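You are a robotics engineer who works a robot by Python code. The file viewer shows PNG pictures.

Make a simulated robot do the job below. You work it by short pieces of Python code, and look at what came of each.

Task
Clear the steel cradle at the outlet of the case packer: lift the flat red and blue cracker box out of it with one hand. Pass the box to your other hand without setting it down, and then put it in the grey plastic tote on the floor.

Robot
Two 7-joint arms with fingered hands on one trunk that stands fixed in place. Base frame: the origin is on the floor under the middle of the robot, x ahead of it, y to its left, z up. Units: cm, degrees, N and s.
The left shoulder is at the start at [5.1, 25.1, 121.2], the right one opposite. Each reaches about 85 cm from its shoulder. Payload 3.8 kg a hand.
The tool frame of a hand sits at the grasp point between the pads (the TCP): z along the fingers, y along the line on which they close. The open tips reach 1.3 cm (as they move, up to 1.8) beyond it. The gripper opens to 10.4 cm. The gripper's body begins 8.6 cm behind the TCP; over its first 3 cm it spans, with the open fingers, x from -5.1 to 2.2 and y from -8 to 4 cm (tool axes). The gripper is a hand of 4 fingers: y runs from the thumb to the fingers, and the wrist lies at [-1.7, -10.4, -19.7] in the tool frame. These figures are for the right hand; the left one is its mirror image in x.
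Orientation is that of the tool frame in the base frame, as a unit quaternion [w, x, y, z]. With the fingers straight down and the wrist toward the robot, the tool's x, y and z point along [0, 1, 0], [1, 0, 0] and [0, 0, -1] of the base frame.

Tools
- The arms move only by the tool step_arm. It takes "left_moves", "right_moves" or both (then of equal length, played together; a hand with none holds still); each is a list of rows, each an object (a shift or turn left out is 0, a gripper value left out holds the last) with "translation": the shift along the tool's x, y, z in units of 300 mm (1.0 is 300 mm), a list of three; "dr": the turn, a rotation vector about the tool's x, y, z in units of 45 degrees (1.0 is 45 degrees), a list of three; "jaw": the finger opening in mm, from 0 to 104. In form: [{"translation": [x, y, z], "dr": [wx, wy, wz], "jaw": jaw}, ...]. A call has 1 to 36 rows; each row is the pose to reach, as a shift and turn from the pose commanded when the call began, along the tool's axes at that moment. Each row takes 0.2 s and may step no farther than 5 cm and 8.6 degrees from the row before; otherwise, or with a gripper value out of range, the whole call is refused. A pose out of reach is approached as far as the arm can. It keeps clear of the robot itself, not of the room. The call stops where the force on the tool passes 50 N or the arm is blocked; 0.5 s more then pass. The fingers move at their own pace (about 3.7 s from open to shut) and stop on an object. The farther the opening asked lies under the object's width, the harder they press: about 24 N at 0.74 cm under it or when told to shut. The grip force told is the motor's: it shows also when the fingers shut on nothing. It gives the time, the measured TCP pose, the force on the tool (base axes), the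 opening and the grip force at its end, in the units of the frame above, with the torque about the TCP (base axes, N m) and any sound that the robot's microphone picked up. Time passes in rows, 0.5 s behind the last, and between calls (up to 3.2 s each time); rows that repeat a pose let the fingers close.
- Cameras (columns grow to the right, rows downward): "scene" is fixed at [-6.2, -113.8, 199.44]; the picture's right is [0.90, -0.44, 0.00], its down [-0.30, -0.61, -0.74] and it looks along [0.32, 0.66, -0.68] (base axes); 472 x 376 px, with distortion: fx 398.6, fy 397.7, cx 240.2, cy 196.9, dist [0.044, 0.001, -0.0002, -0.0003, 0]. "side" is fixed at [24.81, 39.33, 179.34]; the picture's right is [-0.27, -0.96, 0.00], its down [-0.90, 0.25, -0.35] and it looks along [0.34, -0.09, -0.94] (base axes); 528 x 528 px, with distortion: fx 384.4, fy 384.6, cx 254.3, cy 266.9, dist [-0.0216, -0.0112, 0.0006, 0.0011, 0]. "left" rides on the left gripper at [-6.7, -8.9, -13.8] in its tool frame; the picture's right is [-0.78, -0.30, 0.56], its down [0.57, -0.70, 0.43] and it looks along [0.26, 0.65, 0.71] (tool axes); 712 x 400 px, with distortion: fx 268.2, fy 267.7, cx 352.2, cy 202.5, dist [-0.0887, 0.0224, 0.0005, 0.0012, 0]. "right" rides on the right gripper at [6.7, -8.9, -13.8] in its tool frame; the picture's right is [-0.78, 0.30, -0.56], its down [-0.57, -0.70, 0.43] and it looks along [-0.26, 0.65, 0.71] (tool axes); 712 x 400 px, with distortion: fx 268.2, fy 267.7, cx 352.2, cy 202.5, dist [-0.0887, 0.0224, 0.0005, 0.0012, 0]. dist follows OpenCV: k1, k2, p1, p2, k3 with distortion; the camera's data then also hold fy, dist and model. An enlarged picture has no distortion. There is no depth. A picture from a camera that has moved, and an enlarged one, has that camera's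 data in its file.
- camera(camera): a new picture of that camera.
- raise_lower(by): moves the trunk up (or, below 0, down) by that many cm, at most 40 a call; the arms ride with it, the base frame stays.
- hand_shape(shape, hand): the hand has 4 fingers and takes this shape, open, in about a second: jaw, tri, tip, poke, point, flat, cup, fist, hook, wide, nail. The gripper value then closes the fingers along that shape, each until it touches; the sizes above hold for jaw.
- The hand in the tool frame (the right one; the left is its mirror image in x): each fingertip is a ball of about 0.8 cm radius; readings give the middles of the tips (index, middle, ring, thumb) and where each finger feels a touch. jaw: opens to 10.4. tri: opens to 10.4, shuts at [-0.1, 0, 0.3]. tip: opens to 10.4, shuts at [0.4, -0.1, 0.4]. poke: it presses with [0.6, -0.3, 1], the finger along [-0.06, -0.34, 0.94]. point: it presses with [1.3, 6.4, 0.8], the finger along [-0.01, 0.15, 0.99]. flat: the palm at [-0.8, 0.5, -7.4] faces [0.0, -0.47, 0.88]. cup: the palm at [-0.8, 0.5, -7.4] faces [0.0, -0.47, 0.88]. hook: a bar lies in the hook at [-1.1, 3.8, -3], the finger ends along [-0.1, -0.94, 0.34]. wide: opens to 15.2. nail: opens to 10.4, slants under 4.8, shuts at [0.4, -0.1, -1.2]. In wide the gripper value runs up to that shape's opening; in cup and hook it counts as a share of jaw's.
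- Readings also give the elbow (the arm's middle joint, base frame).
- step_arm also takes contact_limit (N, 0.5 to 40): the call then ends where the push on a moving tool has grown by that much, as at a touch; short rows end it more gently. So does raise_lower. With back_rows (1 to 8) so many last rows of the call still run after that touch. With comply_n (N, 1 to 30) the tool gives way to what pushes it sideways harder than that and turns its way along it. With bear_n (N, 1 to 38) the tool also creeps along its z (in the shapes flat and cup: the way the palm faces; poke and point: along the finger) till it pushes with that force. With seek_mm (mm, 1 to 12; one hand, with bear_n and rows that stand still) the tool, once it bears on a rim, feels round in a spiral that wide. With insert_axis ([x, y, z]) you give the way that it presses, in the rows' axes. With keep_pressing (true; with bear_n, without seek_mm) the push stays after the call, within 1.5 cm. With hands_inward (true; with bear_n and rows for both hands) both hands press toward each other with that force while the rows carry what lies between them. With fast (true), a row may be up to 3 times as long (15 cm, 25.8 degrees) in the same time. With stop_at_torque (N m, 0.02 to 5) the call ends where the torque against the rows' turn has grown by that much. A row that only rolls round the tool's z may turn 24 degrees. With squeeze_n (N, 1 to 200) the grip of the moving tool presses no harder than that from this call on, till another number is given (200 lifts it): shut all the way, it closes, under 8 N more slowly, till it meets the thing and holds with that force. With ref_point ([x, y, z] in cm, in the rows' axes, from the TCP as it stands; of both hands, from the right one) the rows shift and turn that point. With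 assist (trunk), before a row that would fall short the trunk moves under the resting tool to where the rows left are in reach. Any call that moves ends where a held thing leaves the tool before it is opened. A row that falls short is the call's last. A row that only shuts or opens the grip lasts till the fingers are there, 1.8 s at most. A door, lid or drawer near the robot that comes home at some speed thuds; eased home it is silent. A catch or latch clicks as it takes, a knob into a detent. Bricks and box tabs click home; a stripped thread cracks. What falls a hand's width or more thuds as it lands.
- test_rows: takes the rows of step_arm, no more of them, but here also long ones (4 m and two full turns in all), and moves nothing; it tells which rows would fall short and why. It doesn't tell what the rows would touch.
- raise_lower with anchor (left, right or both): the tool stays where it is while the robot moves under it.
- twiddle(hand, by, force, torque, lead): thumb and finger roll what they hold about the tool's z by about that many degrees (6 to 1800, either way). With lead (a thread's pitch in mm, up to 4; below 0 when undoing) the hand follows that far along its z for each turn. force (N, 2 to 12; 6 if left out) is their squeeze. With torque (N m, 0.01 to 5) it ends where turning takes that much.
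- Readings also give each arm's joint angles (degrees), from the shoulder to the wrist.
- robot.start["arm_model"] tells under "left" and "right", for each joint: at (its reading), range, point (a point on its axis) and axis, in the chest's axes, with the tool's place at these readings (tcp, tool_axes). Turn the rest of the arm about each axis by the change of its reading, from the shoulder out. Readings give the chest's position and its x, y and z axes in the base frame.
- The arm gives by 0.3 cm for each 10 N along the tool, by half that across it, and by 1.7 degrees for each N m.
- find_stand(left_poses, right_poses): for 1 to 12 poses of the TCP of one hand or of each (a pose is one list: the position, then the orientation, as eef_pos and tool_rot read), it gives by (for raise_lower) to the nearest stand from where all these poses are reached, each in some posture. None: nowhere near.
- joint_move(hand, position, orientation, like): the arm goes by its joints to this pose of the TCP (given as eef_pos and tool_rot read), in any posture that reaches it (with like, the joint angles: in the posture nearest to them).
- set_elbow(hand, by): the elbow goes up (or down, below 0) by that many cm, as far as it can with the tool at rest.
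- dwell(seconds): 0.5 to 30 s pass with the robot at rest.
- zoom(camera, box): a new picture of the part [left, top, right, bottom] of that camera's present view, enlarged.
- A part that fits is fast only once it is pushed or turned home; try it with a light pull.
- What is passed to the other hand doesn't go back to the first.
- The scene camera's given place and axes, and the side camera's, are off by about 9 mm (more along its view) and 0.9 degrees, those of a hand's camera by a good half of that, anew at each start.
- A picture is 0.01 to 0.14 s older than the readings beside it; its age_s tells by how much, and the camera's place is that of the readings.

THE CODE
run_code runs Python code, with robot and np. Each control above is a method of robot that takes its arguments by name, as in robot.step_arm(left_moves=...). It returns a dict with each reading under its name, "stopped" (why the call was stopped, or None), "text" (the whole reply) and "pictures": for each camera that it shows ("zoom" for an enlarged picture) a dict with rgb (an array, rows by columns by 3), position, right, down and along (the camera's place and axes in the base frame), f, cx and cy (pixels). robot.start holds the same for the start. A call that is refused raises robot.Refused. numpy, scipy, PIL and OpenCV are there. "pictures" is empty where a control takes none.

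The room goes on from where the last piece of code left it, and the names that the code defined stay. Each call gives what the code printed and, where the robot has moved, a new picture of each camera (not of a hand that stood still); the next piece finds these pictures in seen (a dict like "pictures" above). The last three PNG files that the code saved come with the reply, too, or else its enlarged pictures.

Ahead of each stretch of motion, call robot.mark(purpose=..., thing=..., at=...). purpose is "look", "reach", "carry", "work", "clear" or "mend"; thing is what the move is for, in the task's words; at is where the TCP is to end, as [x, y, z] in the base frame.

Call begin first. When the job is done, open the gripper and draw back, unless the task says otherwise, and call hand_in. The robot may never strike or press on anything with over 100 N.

Request:
begin()

```text
The code runs in /workdir/runs/start0.
t: 0.0
left_eef_pos: [40.41, 38.39, 119.07]
left_tool_rot: [0.0, 0.707, 0.707, -0.001]
left_wrist_force: [-0.2, 0.9, -0.4]
left_wrist_torque: [-0.03, 0.01, 0.02]
left_finger_gap: 10.34
left_finger_force: 0.0
left_shape: jaw
left_fingertips: [[-1.22, 5.91, 0.26], [1.17, 5.99, 0.4], [3.52, 6.03, 0.06], [0.01, -5.98, 0.08]]
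left_joint angles: [59.1, 68.2, -6.6, 125.5, 79.0, -111.3, 38.0]
left_elbow: [16.7, 54.81, 116.38]
right_eef_pos: [54.42, -9.79, 118.98]
right_tool_rot: [0.0, 0.707, 0.707, -0.001]
right_wrist_force: [-0.3, 0.3, 0.1]
right_wrist_torque: [0.0, 0.02, -0.04]
right_finger_gap: 10.36
right_finger_force: 0.0
right_shape: jaw
right_fingertips: [[1.16, 5.92, 0.28], [-1.14, 5.96, 0.36], [-3.52, 5.91, -0.03], [-0.07, -5.97, 0.13]]
right_joint angles: [113.3, 29.7, -82.1, 100.3, -106.1, 91.4, -110.7]
right_elbow: [33.22, -38.17, 130.6]
trunk travel left (down, up): [-36.3, 39.3]
chest position: [3.57, 0.11, 121.19]
chest axes: [[0.9962, 0.0003, -0.0867], [-0.0004, 1.0, -0.0009], [0.0867, 0.0009, 0.9962]]
at 0 s; pictures: scene, right, left, side
```

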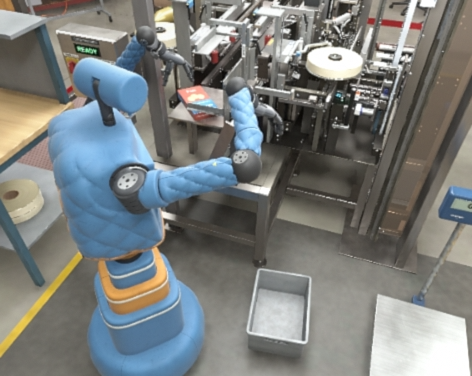

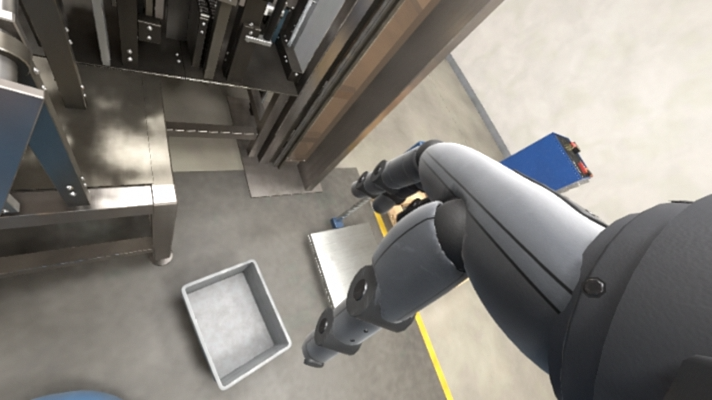

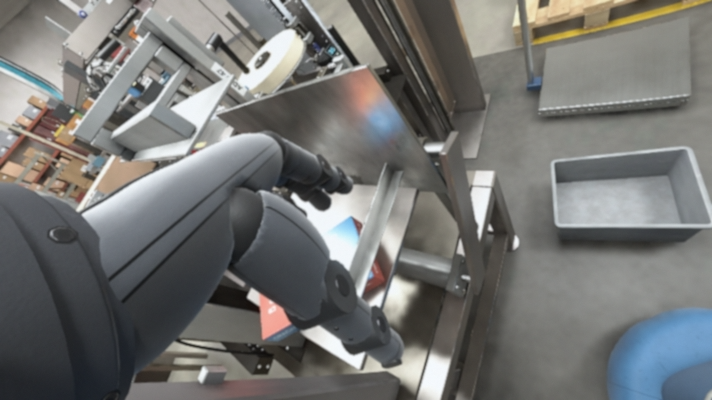

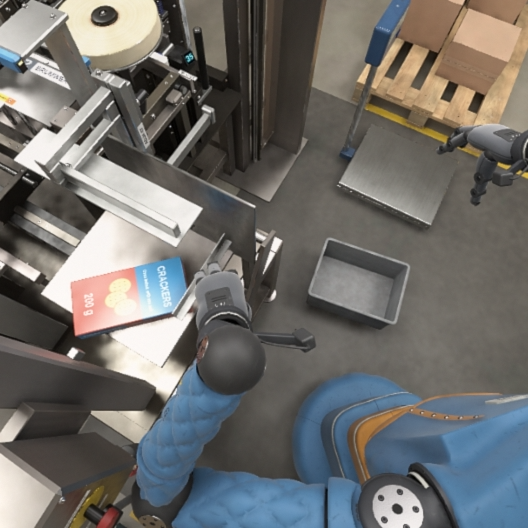

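```python
from PIL import Image
import json
print(robot.start.keys())
print(json.dumps(robot.start['arm_model'],default=lambda o:o.tolist()))
for k,v in robot.start['pictures'].items(): print(k,{a:b for a,b in v.items() if a!='rgb'})
z1=robot.zoom(camera='side',box=[30,170,290,430])['pictures']['zoom']
z2=robot.zoom(camera='scene',box=[150,50,290,190])['pictures']['zoom']
z3=robot.zoom(camera='left',box=[200,100,500,400])['pictures']['zoom']
for z in (z1,z2,z3): print(z['rgb'].shape,{a:b for a,b in z.items() if a!='rgb'})
```

```text
dict_keys(['stopped', 'text', 't', 'left_eef_pos', 'left_tool_rot', 'left_wrist_force', 'left_wrist_torque', 'left_finger_gap', 'left_finger_force', 'left_shape', 'left_fingertips', 'left_joint angles', 'left_elbow', 'right_eef_pos', 'right_tool_rot', 'right_wrist_force', 'right_wrist_torque', 'right_finger_gap', 'right_finger_force', 'right_shape', 'right_fingertips', 'right_joint angles', 'right_elbow', 'trunk travel left (down, up)', 'chest position', 'chest axes', 'pictures', 'arm_model'])
{"left": {"at": [59.13, 68.17, -6.57, 125.52, 79.02, -111.3, 38.03], "range": [[-66.0, 170.0], [-23.0, 147.0], [-147.0, 147.0], [2.0, 144.0], [-164.0, 164.0], [-115.0, 115.0], [-172.0, 172.0]], "point": [[1.61, 18.05, 0.08], [1.61, 24.96, 0.09], [4.7, 33.94, -1.74], [13.69, 54.76, -3.64], [18.36, 51.45, 4.52], [24.45, 39.82, 19.92], [28.14, 39.83, 15.84]], "axis": [[0.0001, -1.0, -0.0009], [0.5105, -0.0007, 0.8599], [-0.3197, -0.9285, 0.189], [0.7346, -0.3688, -0.5695], [-0.3014, 0.5746, -0.7609], [-0.4568, -0.7875, -0.4137], [-0.6703, -0.0011, 0.7421]], "slides": [false, false, false, false, false, false, false], "tcp": [36.6, 38.17, 1.27], "tool_axes": [[-0.0005, 1.0, 0.001], [0.9961, 0.0005, 0.0887], [0.0887, 0.001, -0.9961]]}, "right": {"at": [113.33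, 29.68, -82.1, 100.28, -106.09, 91.37, -110.73], "range": [[-66.0, 170.0], [-23.0, 147.0], [-147.0, 147.0], [2.0, 144.0], [-164.0, 164.0], [-115.0, 115.0], [-172.0, 172.0]], "point": [[1.61, -18.27, 0.05], [1.61, -25.17, 0.04], [9.32, -29.97, 3.39], [28.47, -38.6, 12.15], [33.34, -30.69, 15.76], [38.33, -11.77, 20.94], [42.01, -11.76, 16.85]], "axis": [[0.0001, -1.0, -0.0009], [0.3989, 0.0009, -0.917], [0.7967, -0.4954, 0.3461], [-0.4575, -0.1203, 0.881], [0.2463, 0.9349, 0.2556], [-0.6942, 0.3542, -0.6266], [0.6703, 0.0007, -0.7421]], "slides": [false, false, false, false, false, false, false], "tcp": [50.47, -10.07, 2.29], "tool_axes": [[-0.0002, 1.0, 0.0007], [0.9961, 0.0001, 0.0887], [0.0887, 0.0008, -0.9961]]}}
scene {'position': array([  -6.2 , -113.8 ,  199.44]), 'right': array([ 0.8985, -0.439 ,  0.    ]), 'down': array([-0.2975, -0.609 , -0.7352]), 'along': array([ 0.3228,  0.6606, -0.6778]), 'f': 398.6, 'cx': 240.2, 'cy': 196.9, 'fy': 397.7, 'dist': array([ 0.044 ,  0.001 , -0.0002, -0.0003,  0.    ]), 'model': 'radial', 'age_s': 0.075}
right {'position': array([ 45.53,  -3.08, 132.73]), 'right': array([ 0.297 , -0.7751,  0.5577]), 'down': array([-0.7017, -0.5734, -0.4231]), 'along': array([ 0.6476, -0.2656, -0.7141]), 'f': 268.2, 'cx': 352.2, 'cy': 202.5, 'fy': 267.7, 'dist': array([-0.0887,  0.0224,  0.0005,  0.0012,  0.    ]), 'model': 'radial', 'age_s': 0.019}
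left {'position': array([ 31.61,  31.78, 132.71]), 'right': array([-0.2968, -0.7765, -0.5558]), 'down': array([-0.7022,  0.5719, -0.4241]), 'along': array([ 0.6473,  0.2643, -0.7149]), 'f': 268.2, 'cx': 352.2, 'cy': 202.5, 'fy': 267.7, 'dist': array([-0.0887,  0.0224,  0.0005,  0.0012,  0.    ]), 'model': 'radial', 'age_s': 0.026}
side {'position': array([ 24.81,  39.33, 179.34]), 'right': array([-0.2681, -0.9634,  0.    ]), 'down': array([-0.9011,  0.2508, -0.3537]), 'along': array([ 0.3408, -0.0948, -0.9354]), 'f': 384.4, 'cx': 254.3, 'cy': 266.9, 'fy': 384.6, 'dist': array([-0.0216, -0.0112,  0.0006,  0.0011,  0.    ]), 'model': 'radial', 'age_s': 0.066}
(528, 528, 3) {'position': array([ 24.81,  39.33, 179.34]), 'right': array([-0.2681, -0.9634,  0.    ]), 'down': array([-0.9011,  0.2508, -0.3537]), 'along': array([ 0.3408, -0.0948, -0.9354]), 'f': 769.3, 'cx': 456.3, 'cy': 196.5, 'age_s': 0.066}
(376, 472, 3) {'position': array([  -6.2 , -113.8 ,  199.44]), 'right': array([ 0.8985, -0.439 ,  0.    ]), 'down': array([-0.2975, -0.609 , -0.7352]), 'along': array([ 0.3228,  0.6606, -0.6778]), 'f': 1075.9, 'cx': 290.2, 'cy': 394.8, 'age_s': 0.075}
(398, 712, 3) {'position': array([ 31.61,  31.78, 132.71]), 'right': array([-0.2968, -0.7765, -0.5558]), 'down': array([-0.7022,  0.5719, -0.4241]), 'along': array([ 0.6473,  0.2643, -0.7149]), 'f': 334.2, 'cx': 359.7, 'cy': 133.5, 'age_s': 0.026}
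at 0 s; pictures: 002_zoom.png, 003_zoom.png, 004_zoom.png
```

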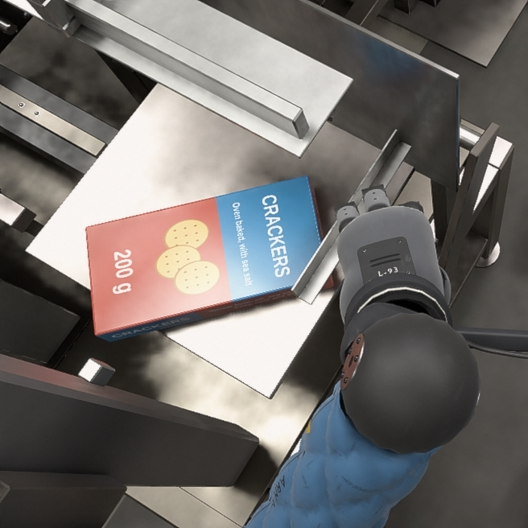

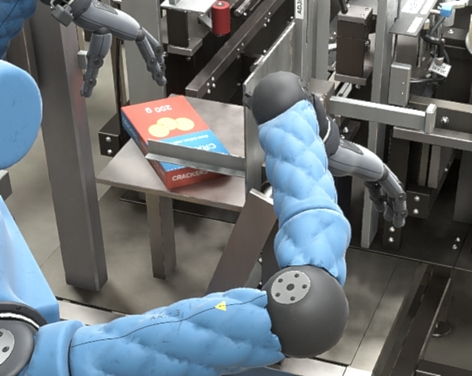

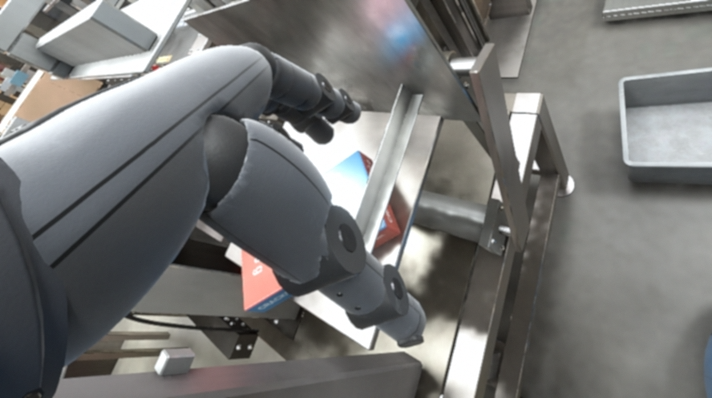

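```python
def save(p,name,s=2):
    im=Image.fromarray(p['rgb'].astype('uint8')); im.resize((im.width*s,im.height*s),Image.LANCZOS).save(name)
za=robot.zoom(camera='side',box=[55,215,235,395])['pictures']['zoom']
zb=robot.zoom(camera='scene',box=[160,70,240,134])['pictures']['zoom']
zc=robot.zoom(camera='left',box=[220,160,480,380])['pictures']['zoom']
save(za,'a.png');save(zb,'b.png');save(zc,'c.png')
```

```text
at 0 s; pictures: a.png, b.png, c.png
```

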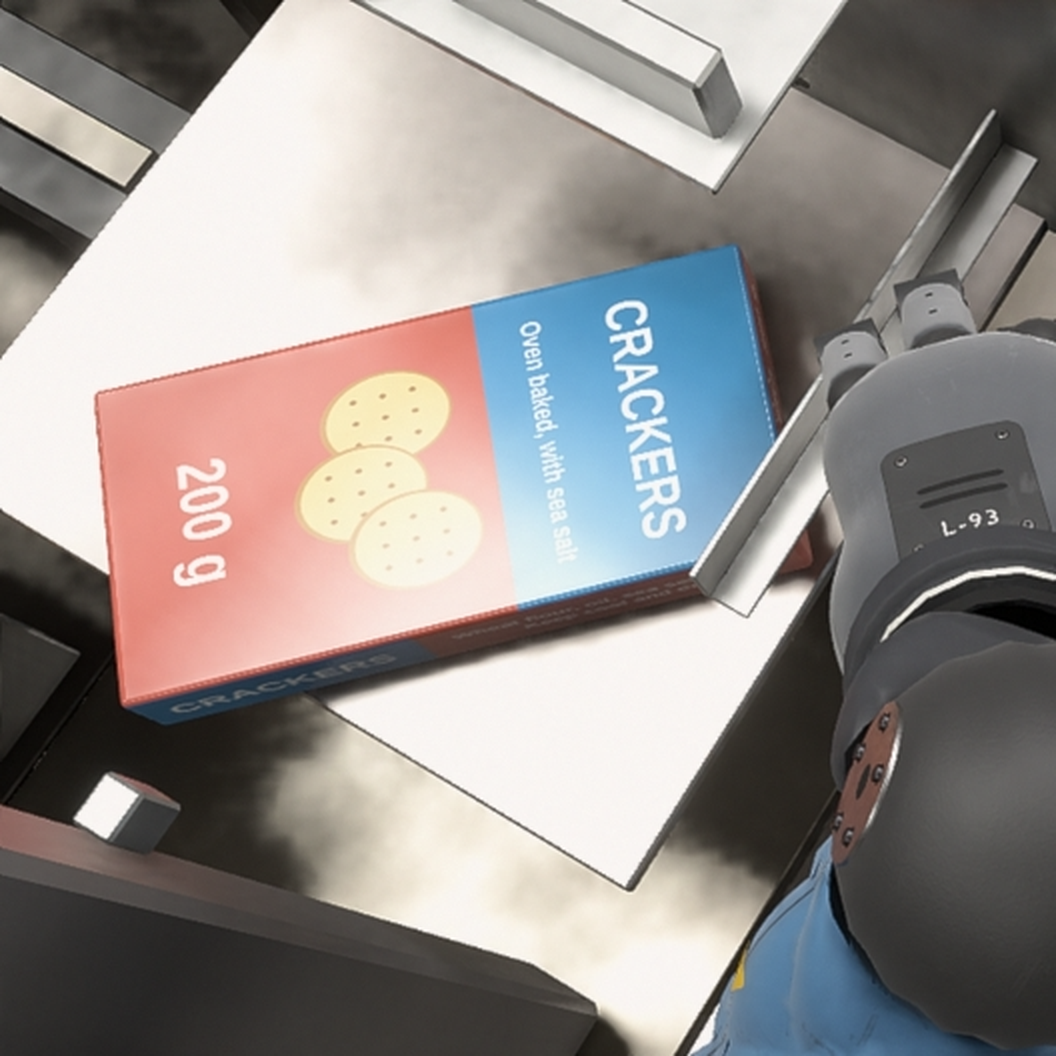

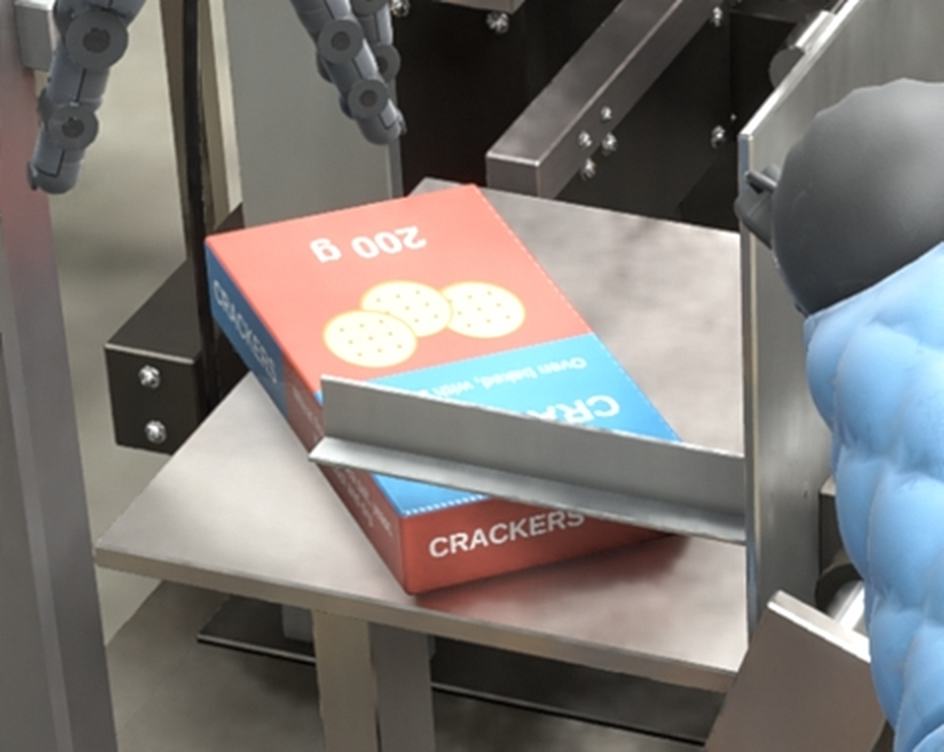

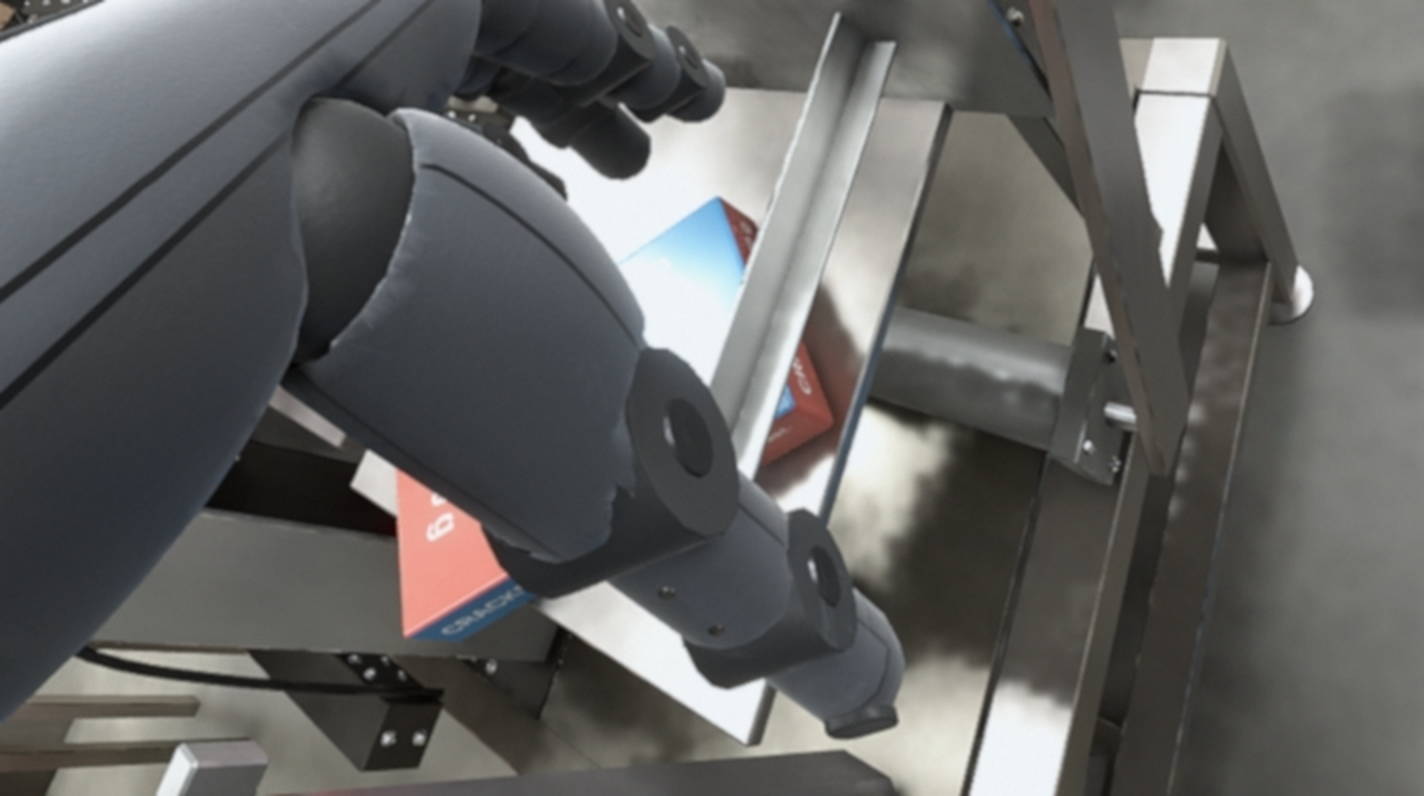

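```python
import cv2
from scipy.spatial.transform import Rotation as Rot, Slerp
np.set_printoptions(precision=2,suppress=True)
def ray(p,u,v,s=1):
    if s!=1: u=(u+0.5)/s-0.5; v=(v+0.5)/s-0.5
    if 'dist' in p:
        K=np.array([[p['f'],0,p['cx']],[0,p['fy'],p['cy']],[0,0,1]])
        x,y=cv2.undistortPoints(np.array([[[u,v]]],float),K,np.array(p['dist']))[0,0]
    else: x=(u-p['cx'])/p['f']; y=(v-p['cy'])/p['f']
    d=x*p['right']+y*p['down']+p['along']
    return np.array(p['position'],float),d/np.linalg.norm(d)
def tri(*rs):
    A=np.zeros((3,3));b=np.zeros(3)
    for o,d in rs:
        M=np.eye(3)-np.outer(d,d);A+=M;b+=M@o
    P=np.linalg.solve(A,b)
    return P,np.array([np.linalg.norm(np.cross(P-o,d)) for o,d in rs])
def onz(r,z):
    o,d=r; return o+d*(z-o[2])/d[2]
def proj(p,P,s=1):
    q=np.array(P,float)-p['position']; x=q@p['right']/(q@p['along']); y=q@p['down']/(q@p['along'])
    if 'dist' in p:
        k1,k2,p1,p2,k3=p['dist']; r2=x*x+y*y; f=1+k1*r2+k2*r2*r2
        x,y=x*f+2*p1*x*y+p2*(r2+2*x*x), y*f+p1*(r2+2*y*y)+2*p2*x*y
    u=p['f']*x+p['cx']; v=p.get('fy',p['f'])*y+p['cy']
    return np.array([(u+.5)*s-.5,(v+.5)*s-.5])
obs={'A':[(za,122,704),(zb,205,238),(zc,404,637)],
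'B':[(za,96,392),(zb,474,184)],
'C':[(za,736,245),(zc,718,197)],
'D':[(zb,402,516),(zc,795,410)],
'Db':[(za,812,566),(zb,410,594),(zc,833,422)],
'Ab':[(za,162,725),(zc,455,641)],
'pNL':[(za,630,888),(zb,96,546),(zc,752,745)],
'pFL':[(zb,425,178),(zc,351,487)],
'pNR':[(za,1042,216),(zc,946,101)],
'railtop':[(za,692,575),(zb,322,378)],
'railfl':[(za,748,616),(zb,310,457)],
'railtopW':[(za,993,110),(zc,838,13)],
'railflW':[(za,1036,158),(zc,895,42)],
}
for k,v in obs.items(): print(k,*tri(*[ray(p,a,b,2) for p,a,b in v]))
```

```text
A [48.87 71.37 98.79] [0.65 1.05 1.16]
B [60.99 71.21 99.45] [0.38 0.38]
C [62.78 46.99 95.28] [0.12 0.12]
D [47.35 45.4  99.78] [0.19 0.19]
Db [48.27 46.52 95.19] [0.65 0.63 0.67]
Ab [50.23 73.04 92.23] [0.02 0.02]
pNL [38.17 55.62 94.96] [0.7  1.05 0.97]
pFL [58.99 73.73 98.54] [0.32 0.32]
pNR [62.66 34.27 90.63] [0.23 0.23]
railtop [ 46.53  50.32 103.85] [0.56 0.56]
railfl [ 45.31  49.08 101.19] [0.57 0.57]
railtopW [ 63.24  35.57 100.67] [0.2 0.2]
railflW [62.11 34.29 97.8 ] [0.2 0.2]
at 0 s; pictures: none, as the robot has not moved
```

```python
zd=robot.zoom(camera='side',box=[0,264,264,528])['pictures']['zoom']
ze=robot.zoom(camera='scene',box=[40,0,290,200])['pictures']['zoom']
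zf=robot.zoom(camera='side',box=[0,60,300,360])['pictures']['zoom']
save(zd,'a.png');save(ze,'b.png',3);save(zf,'c.png')
```

```text
at 0 s; pictures: a.png, b.png, c.png
```

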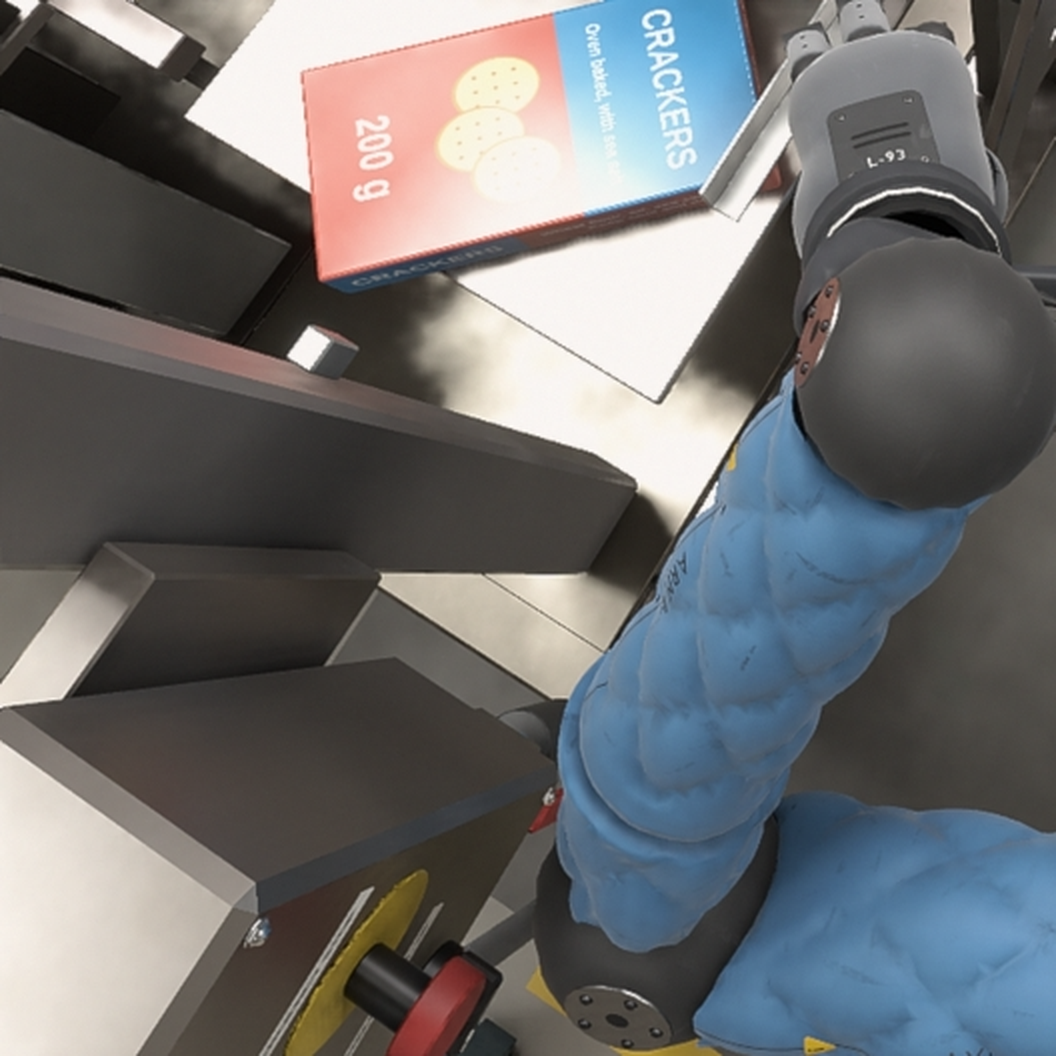

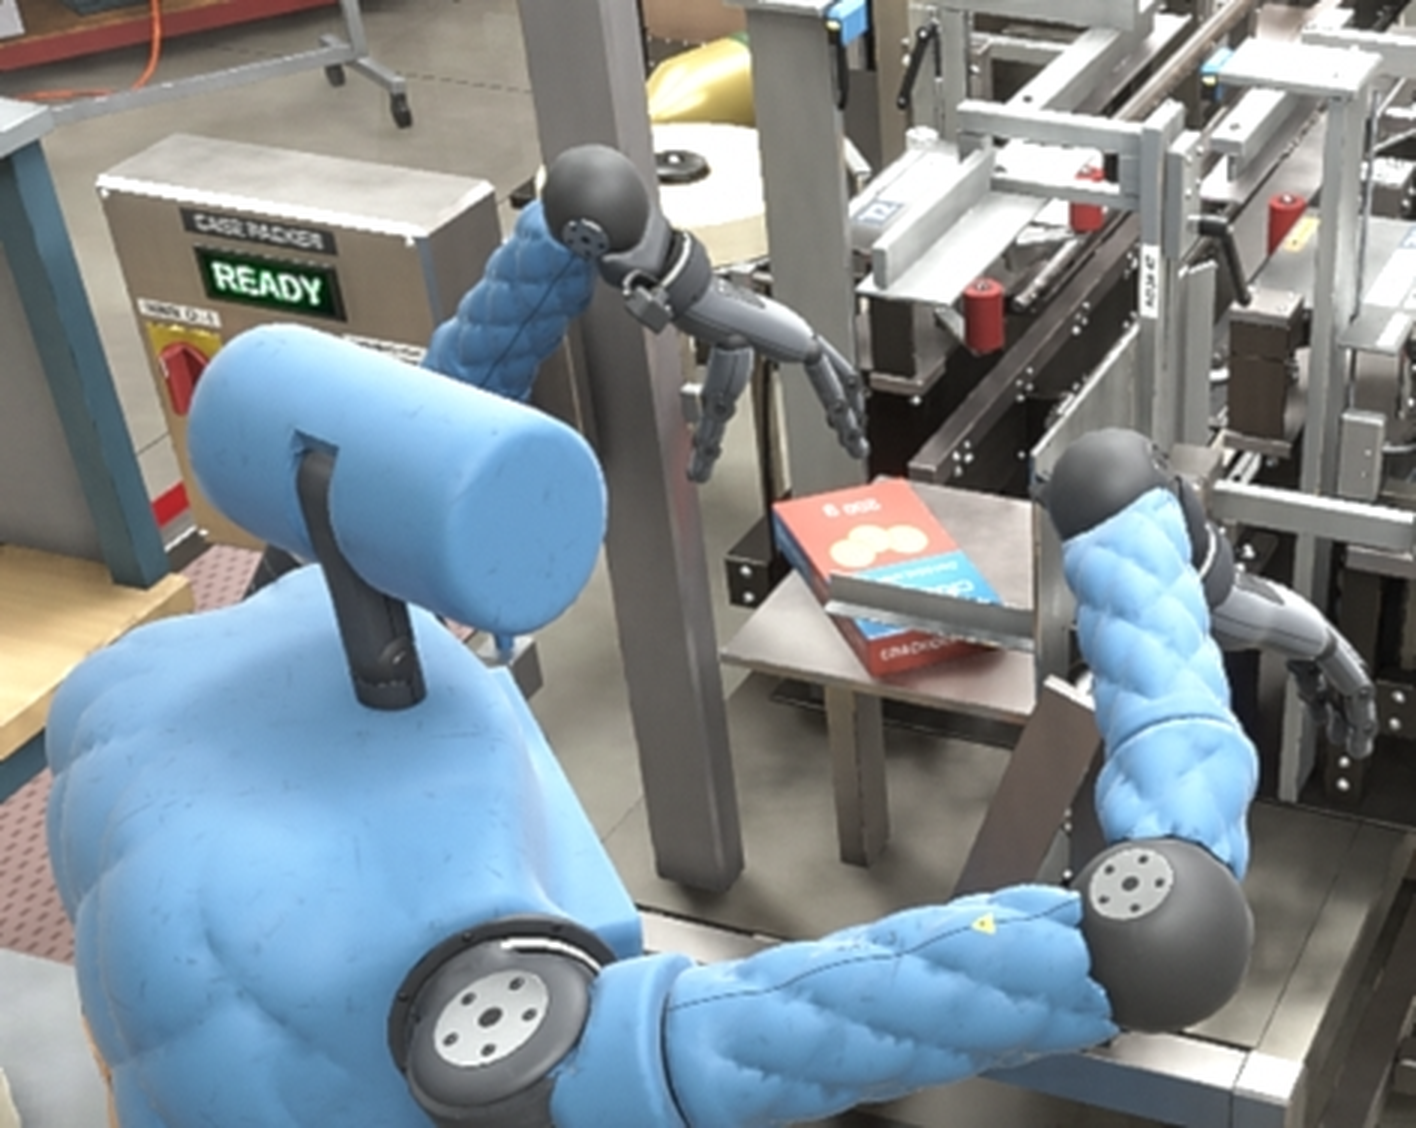

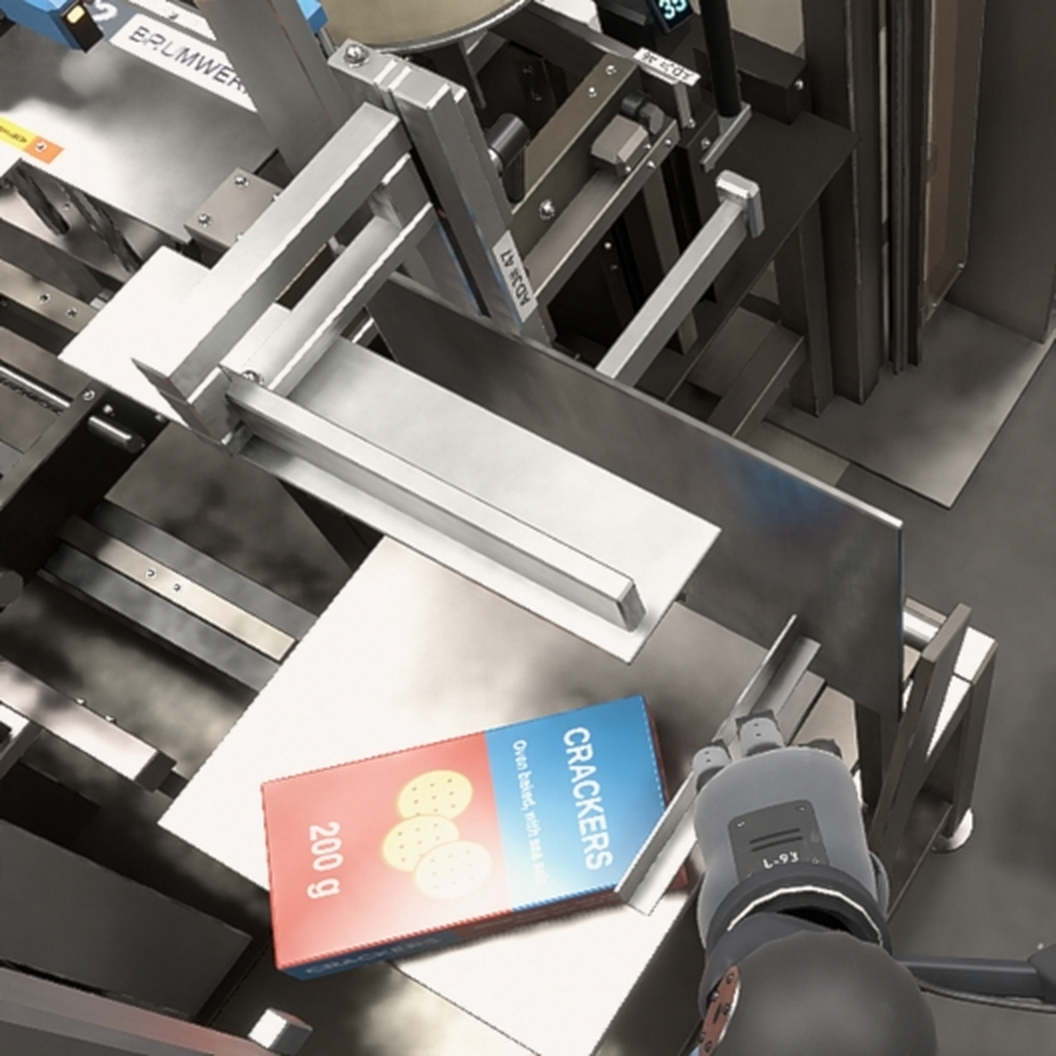

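```python
t1=robot.zoom(camera='side',box=[290,210,430,350])['pictures']['zoom']
t2=robot.zoom(camera='scene',box=[210,250,350,362])['pictures']['zoom']
t3=robot.zoom(camera='right',box=[130,230,330,400])['pictures']['zoom']
save(t1,'a.png');save(t2,'b.png');save(t3,'c.png')
```

```text
at 0 s; pictures: a.png, b.png, c.png
```

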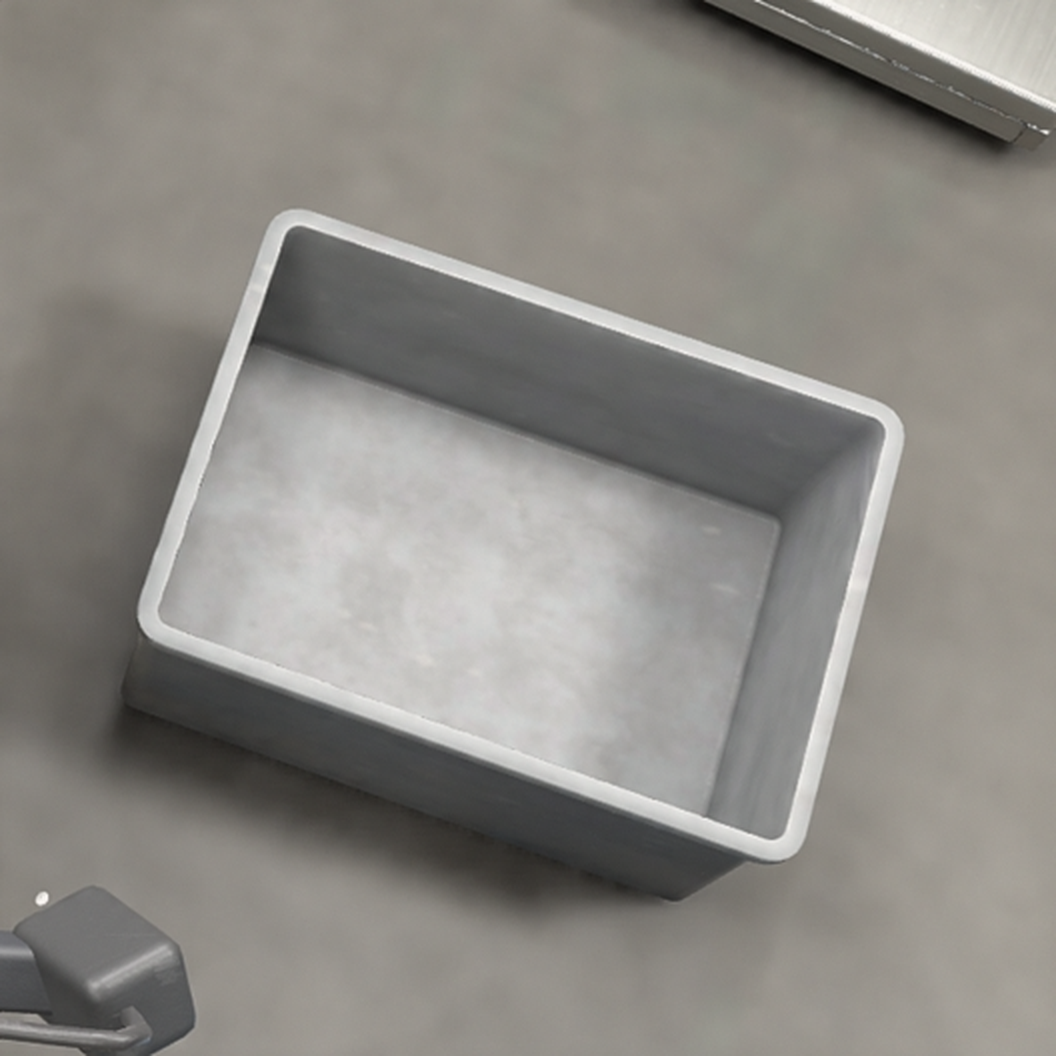

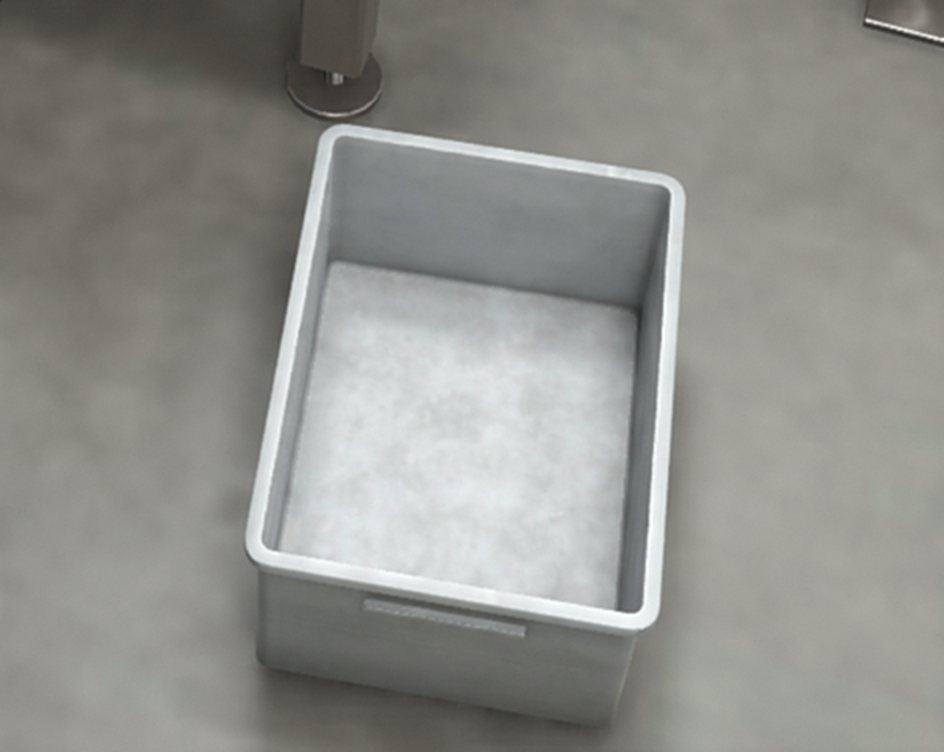

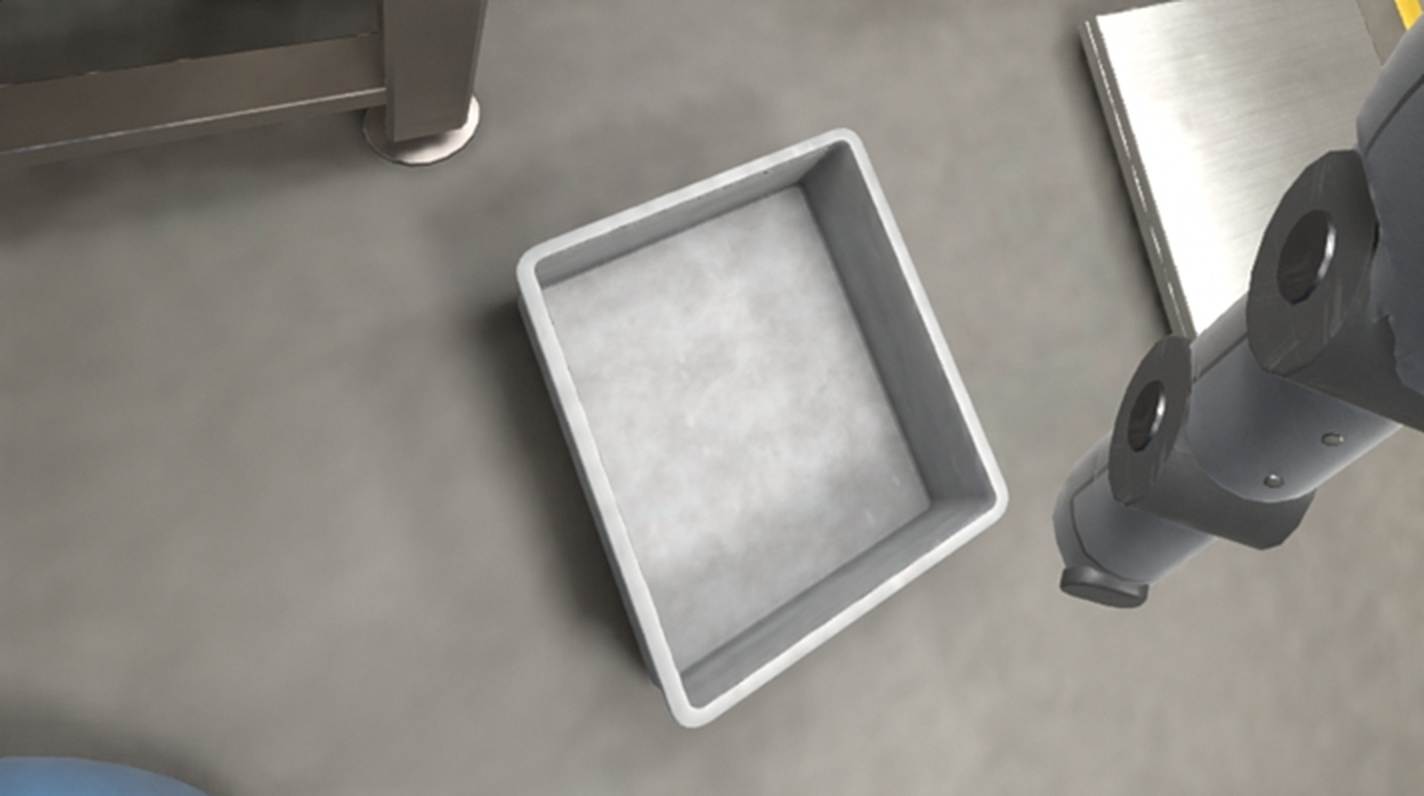

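```python
t4=robot.zoom(camera='left',box=[480,0,712,260])['pictures']['zoom']
t5=robot.zoom(camera='left',box=[60,0,480,240])['pictures']['zoom']
t6=robot.zoom(camera='right',box=[0,40,400,290])['pictures']['zoom']
save(t4,'a.png');save(t5,'b.png');save(t6,'c.png')
```

```text
at 0 s; pictures: a.png, b.png, c.png
```

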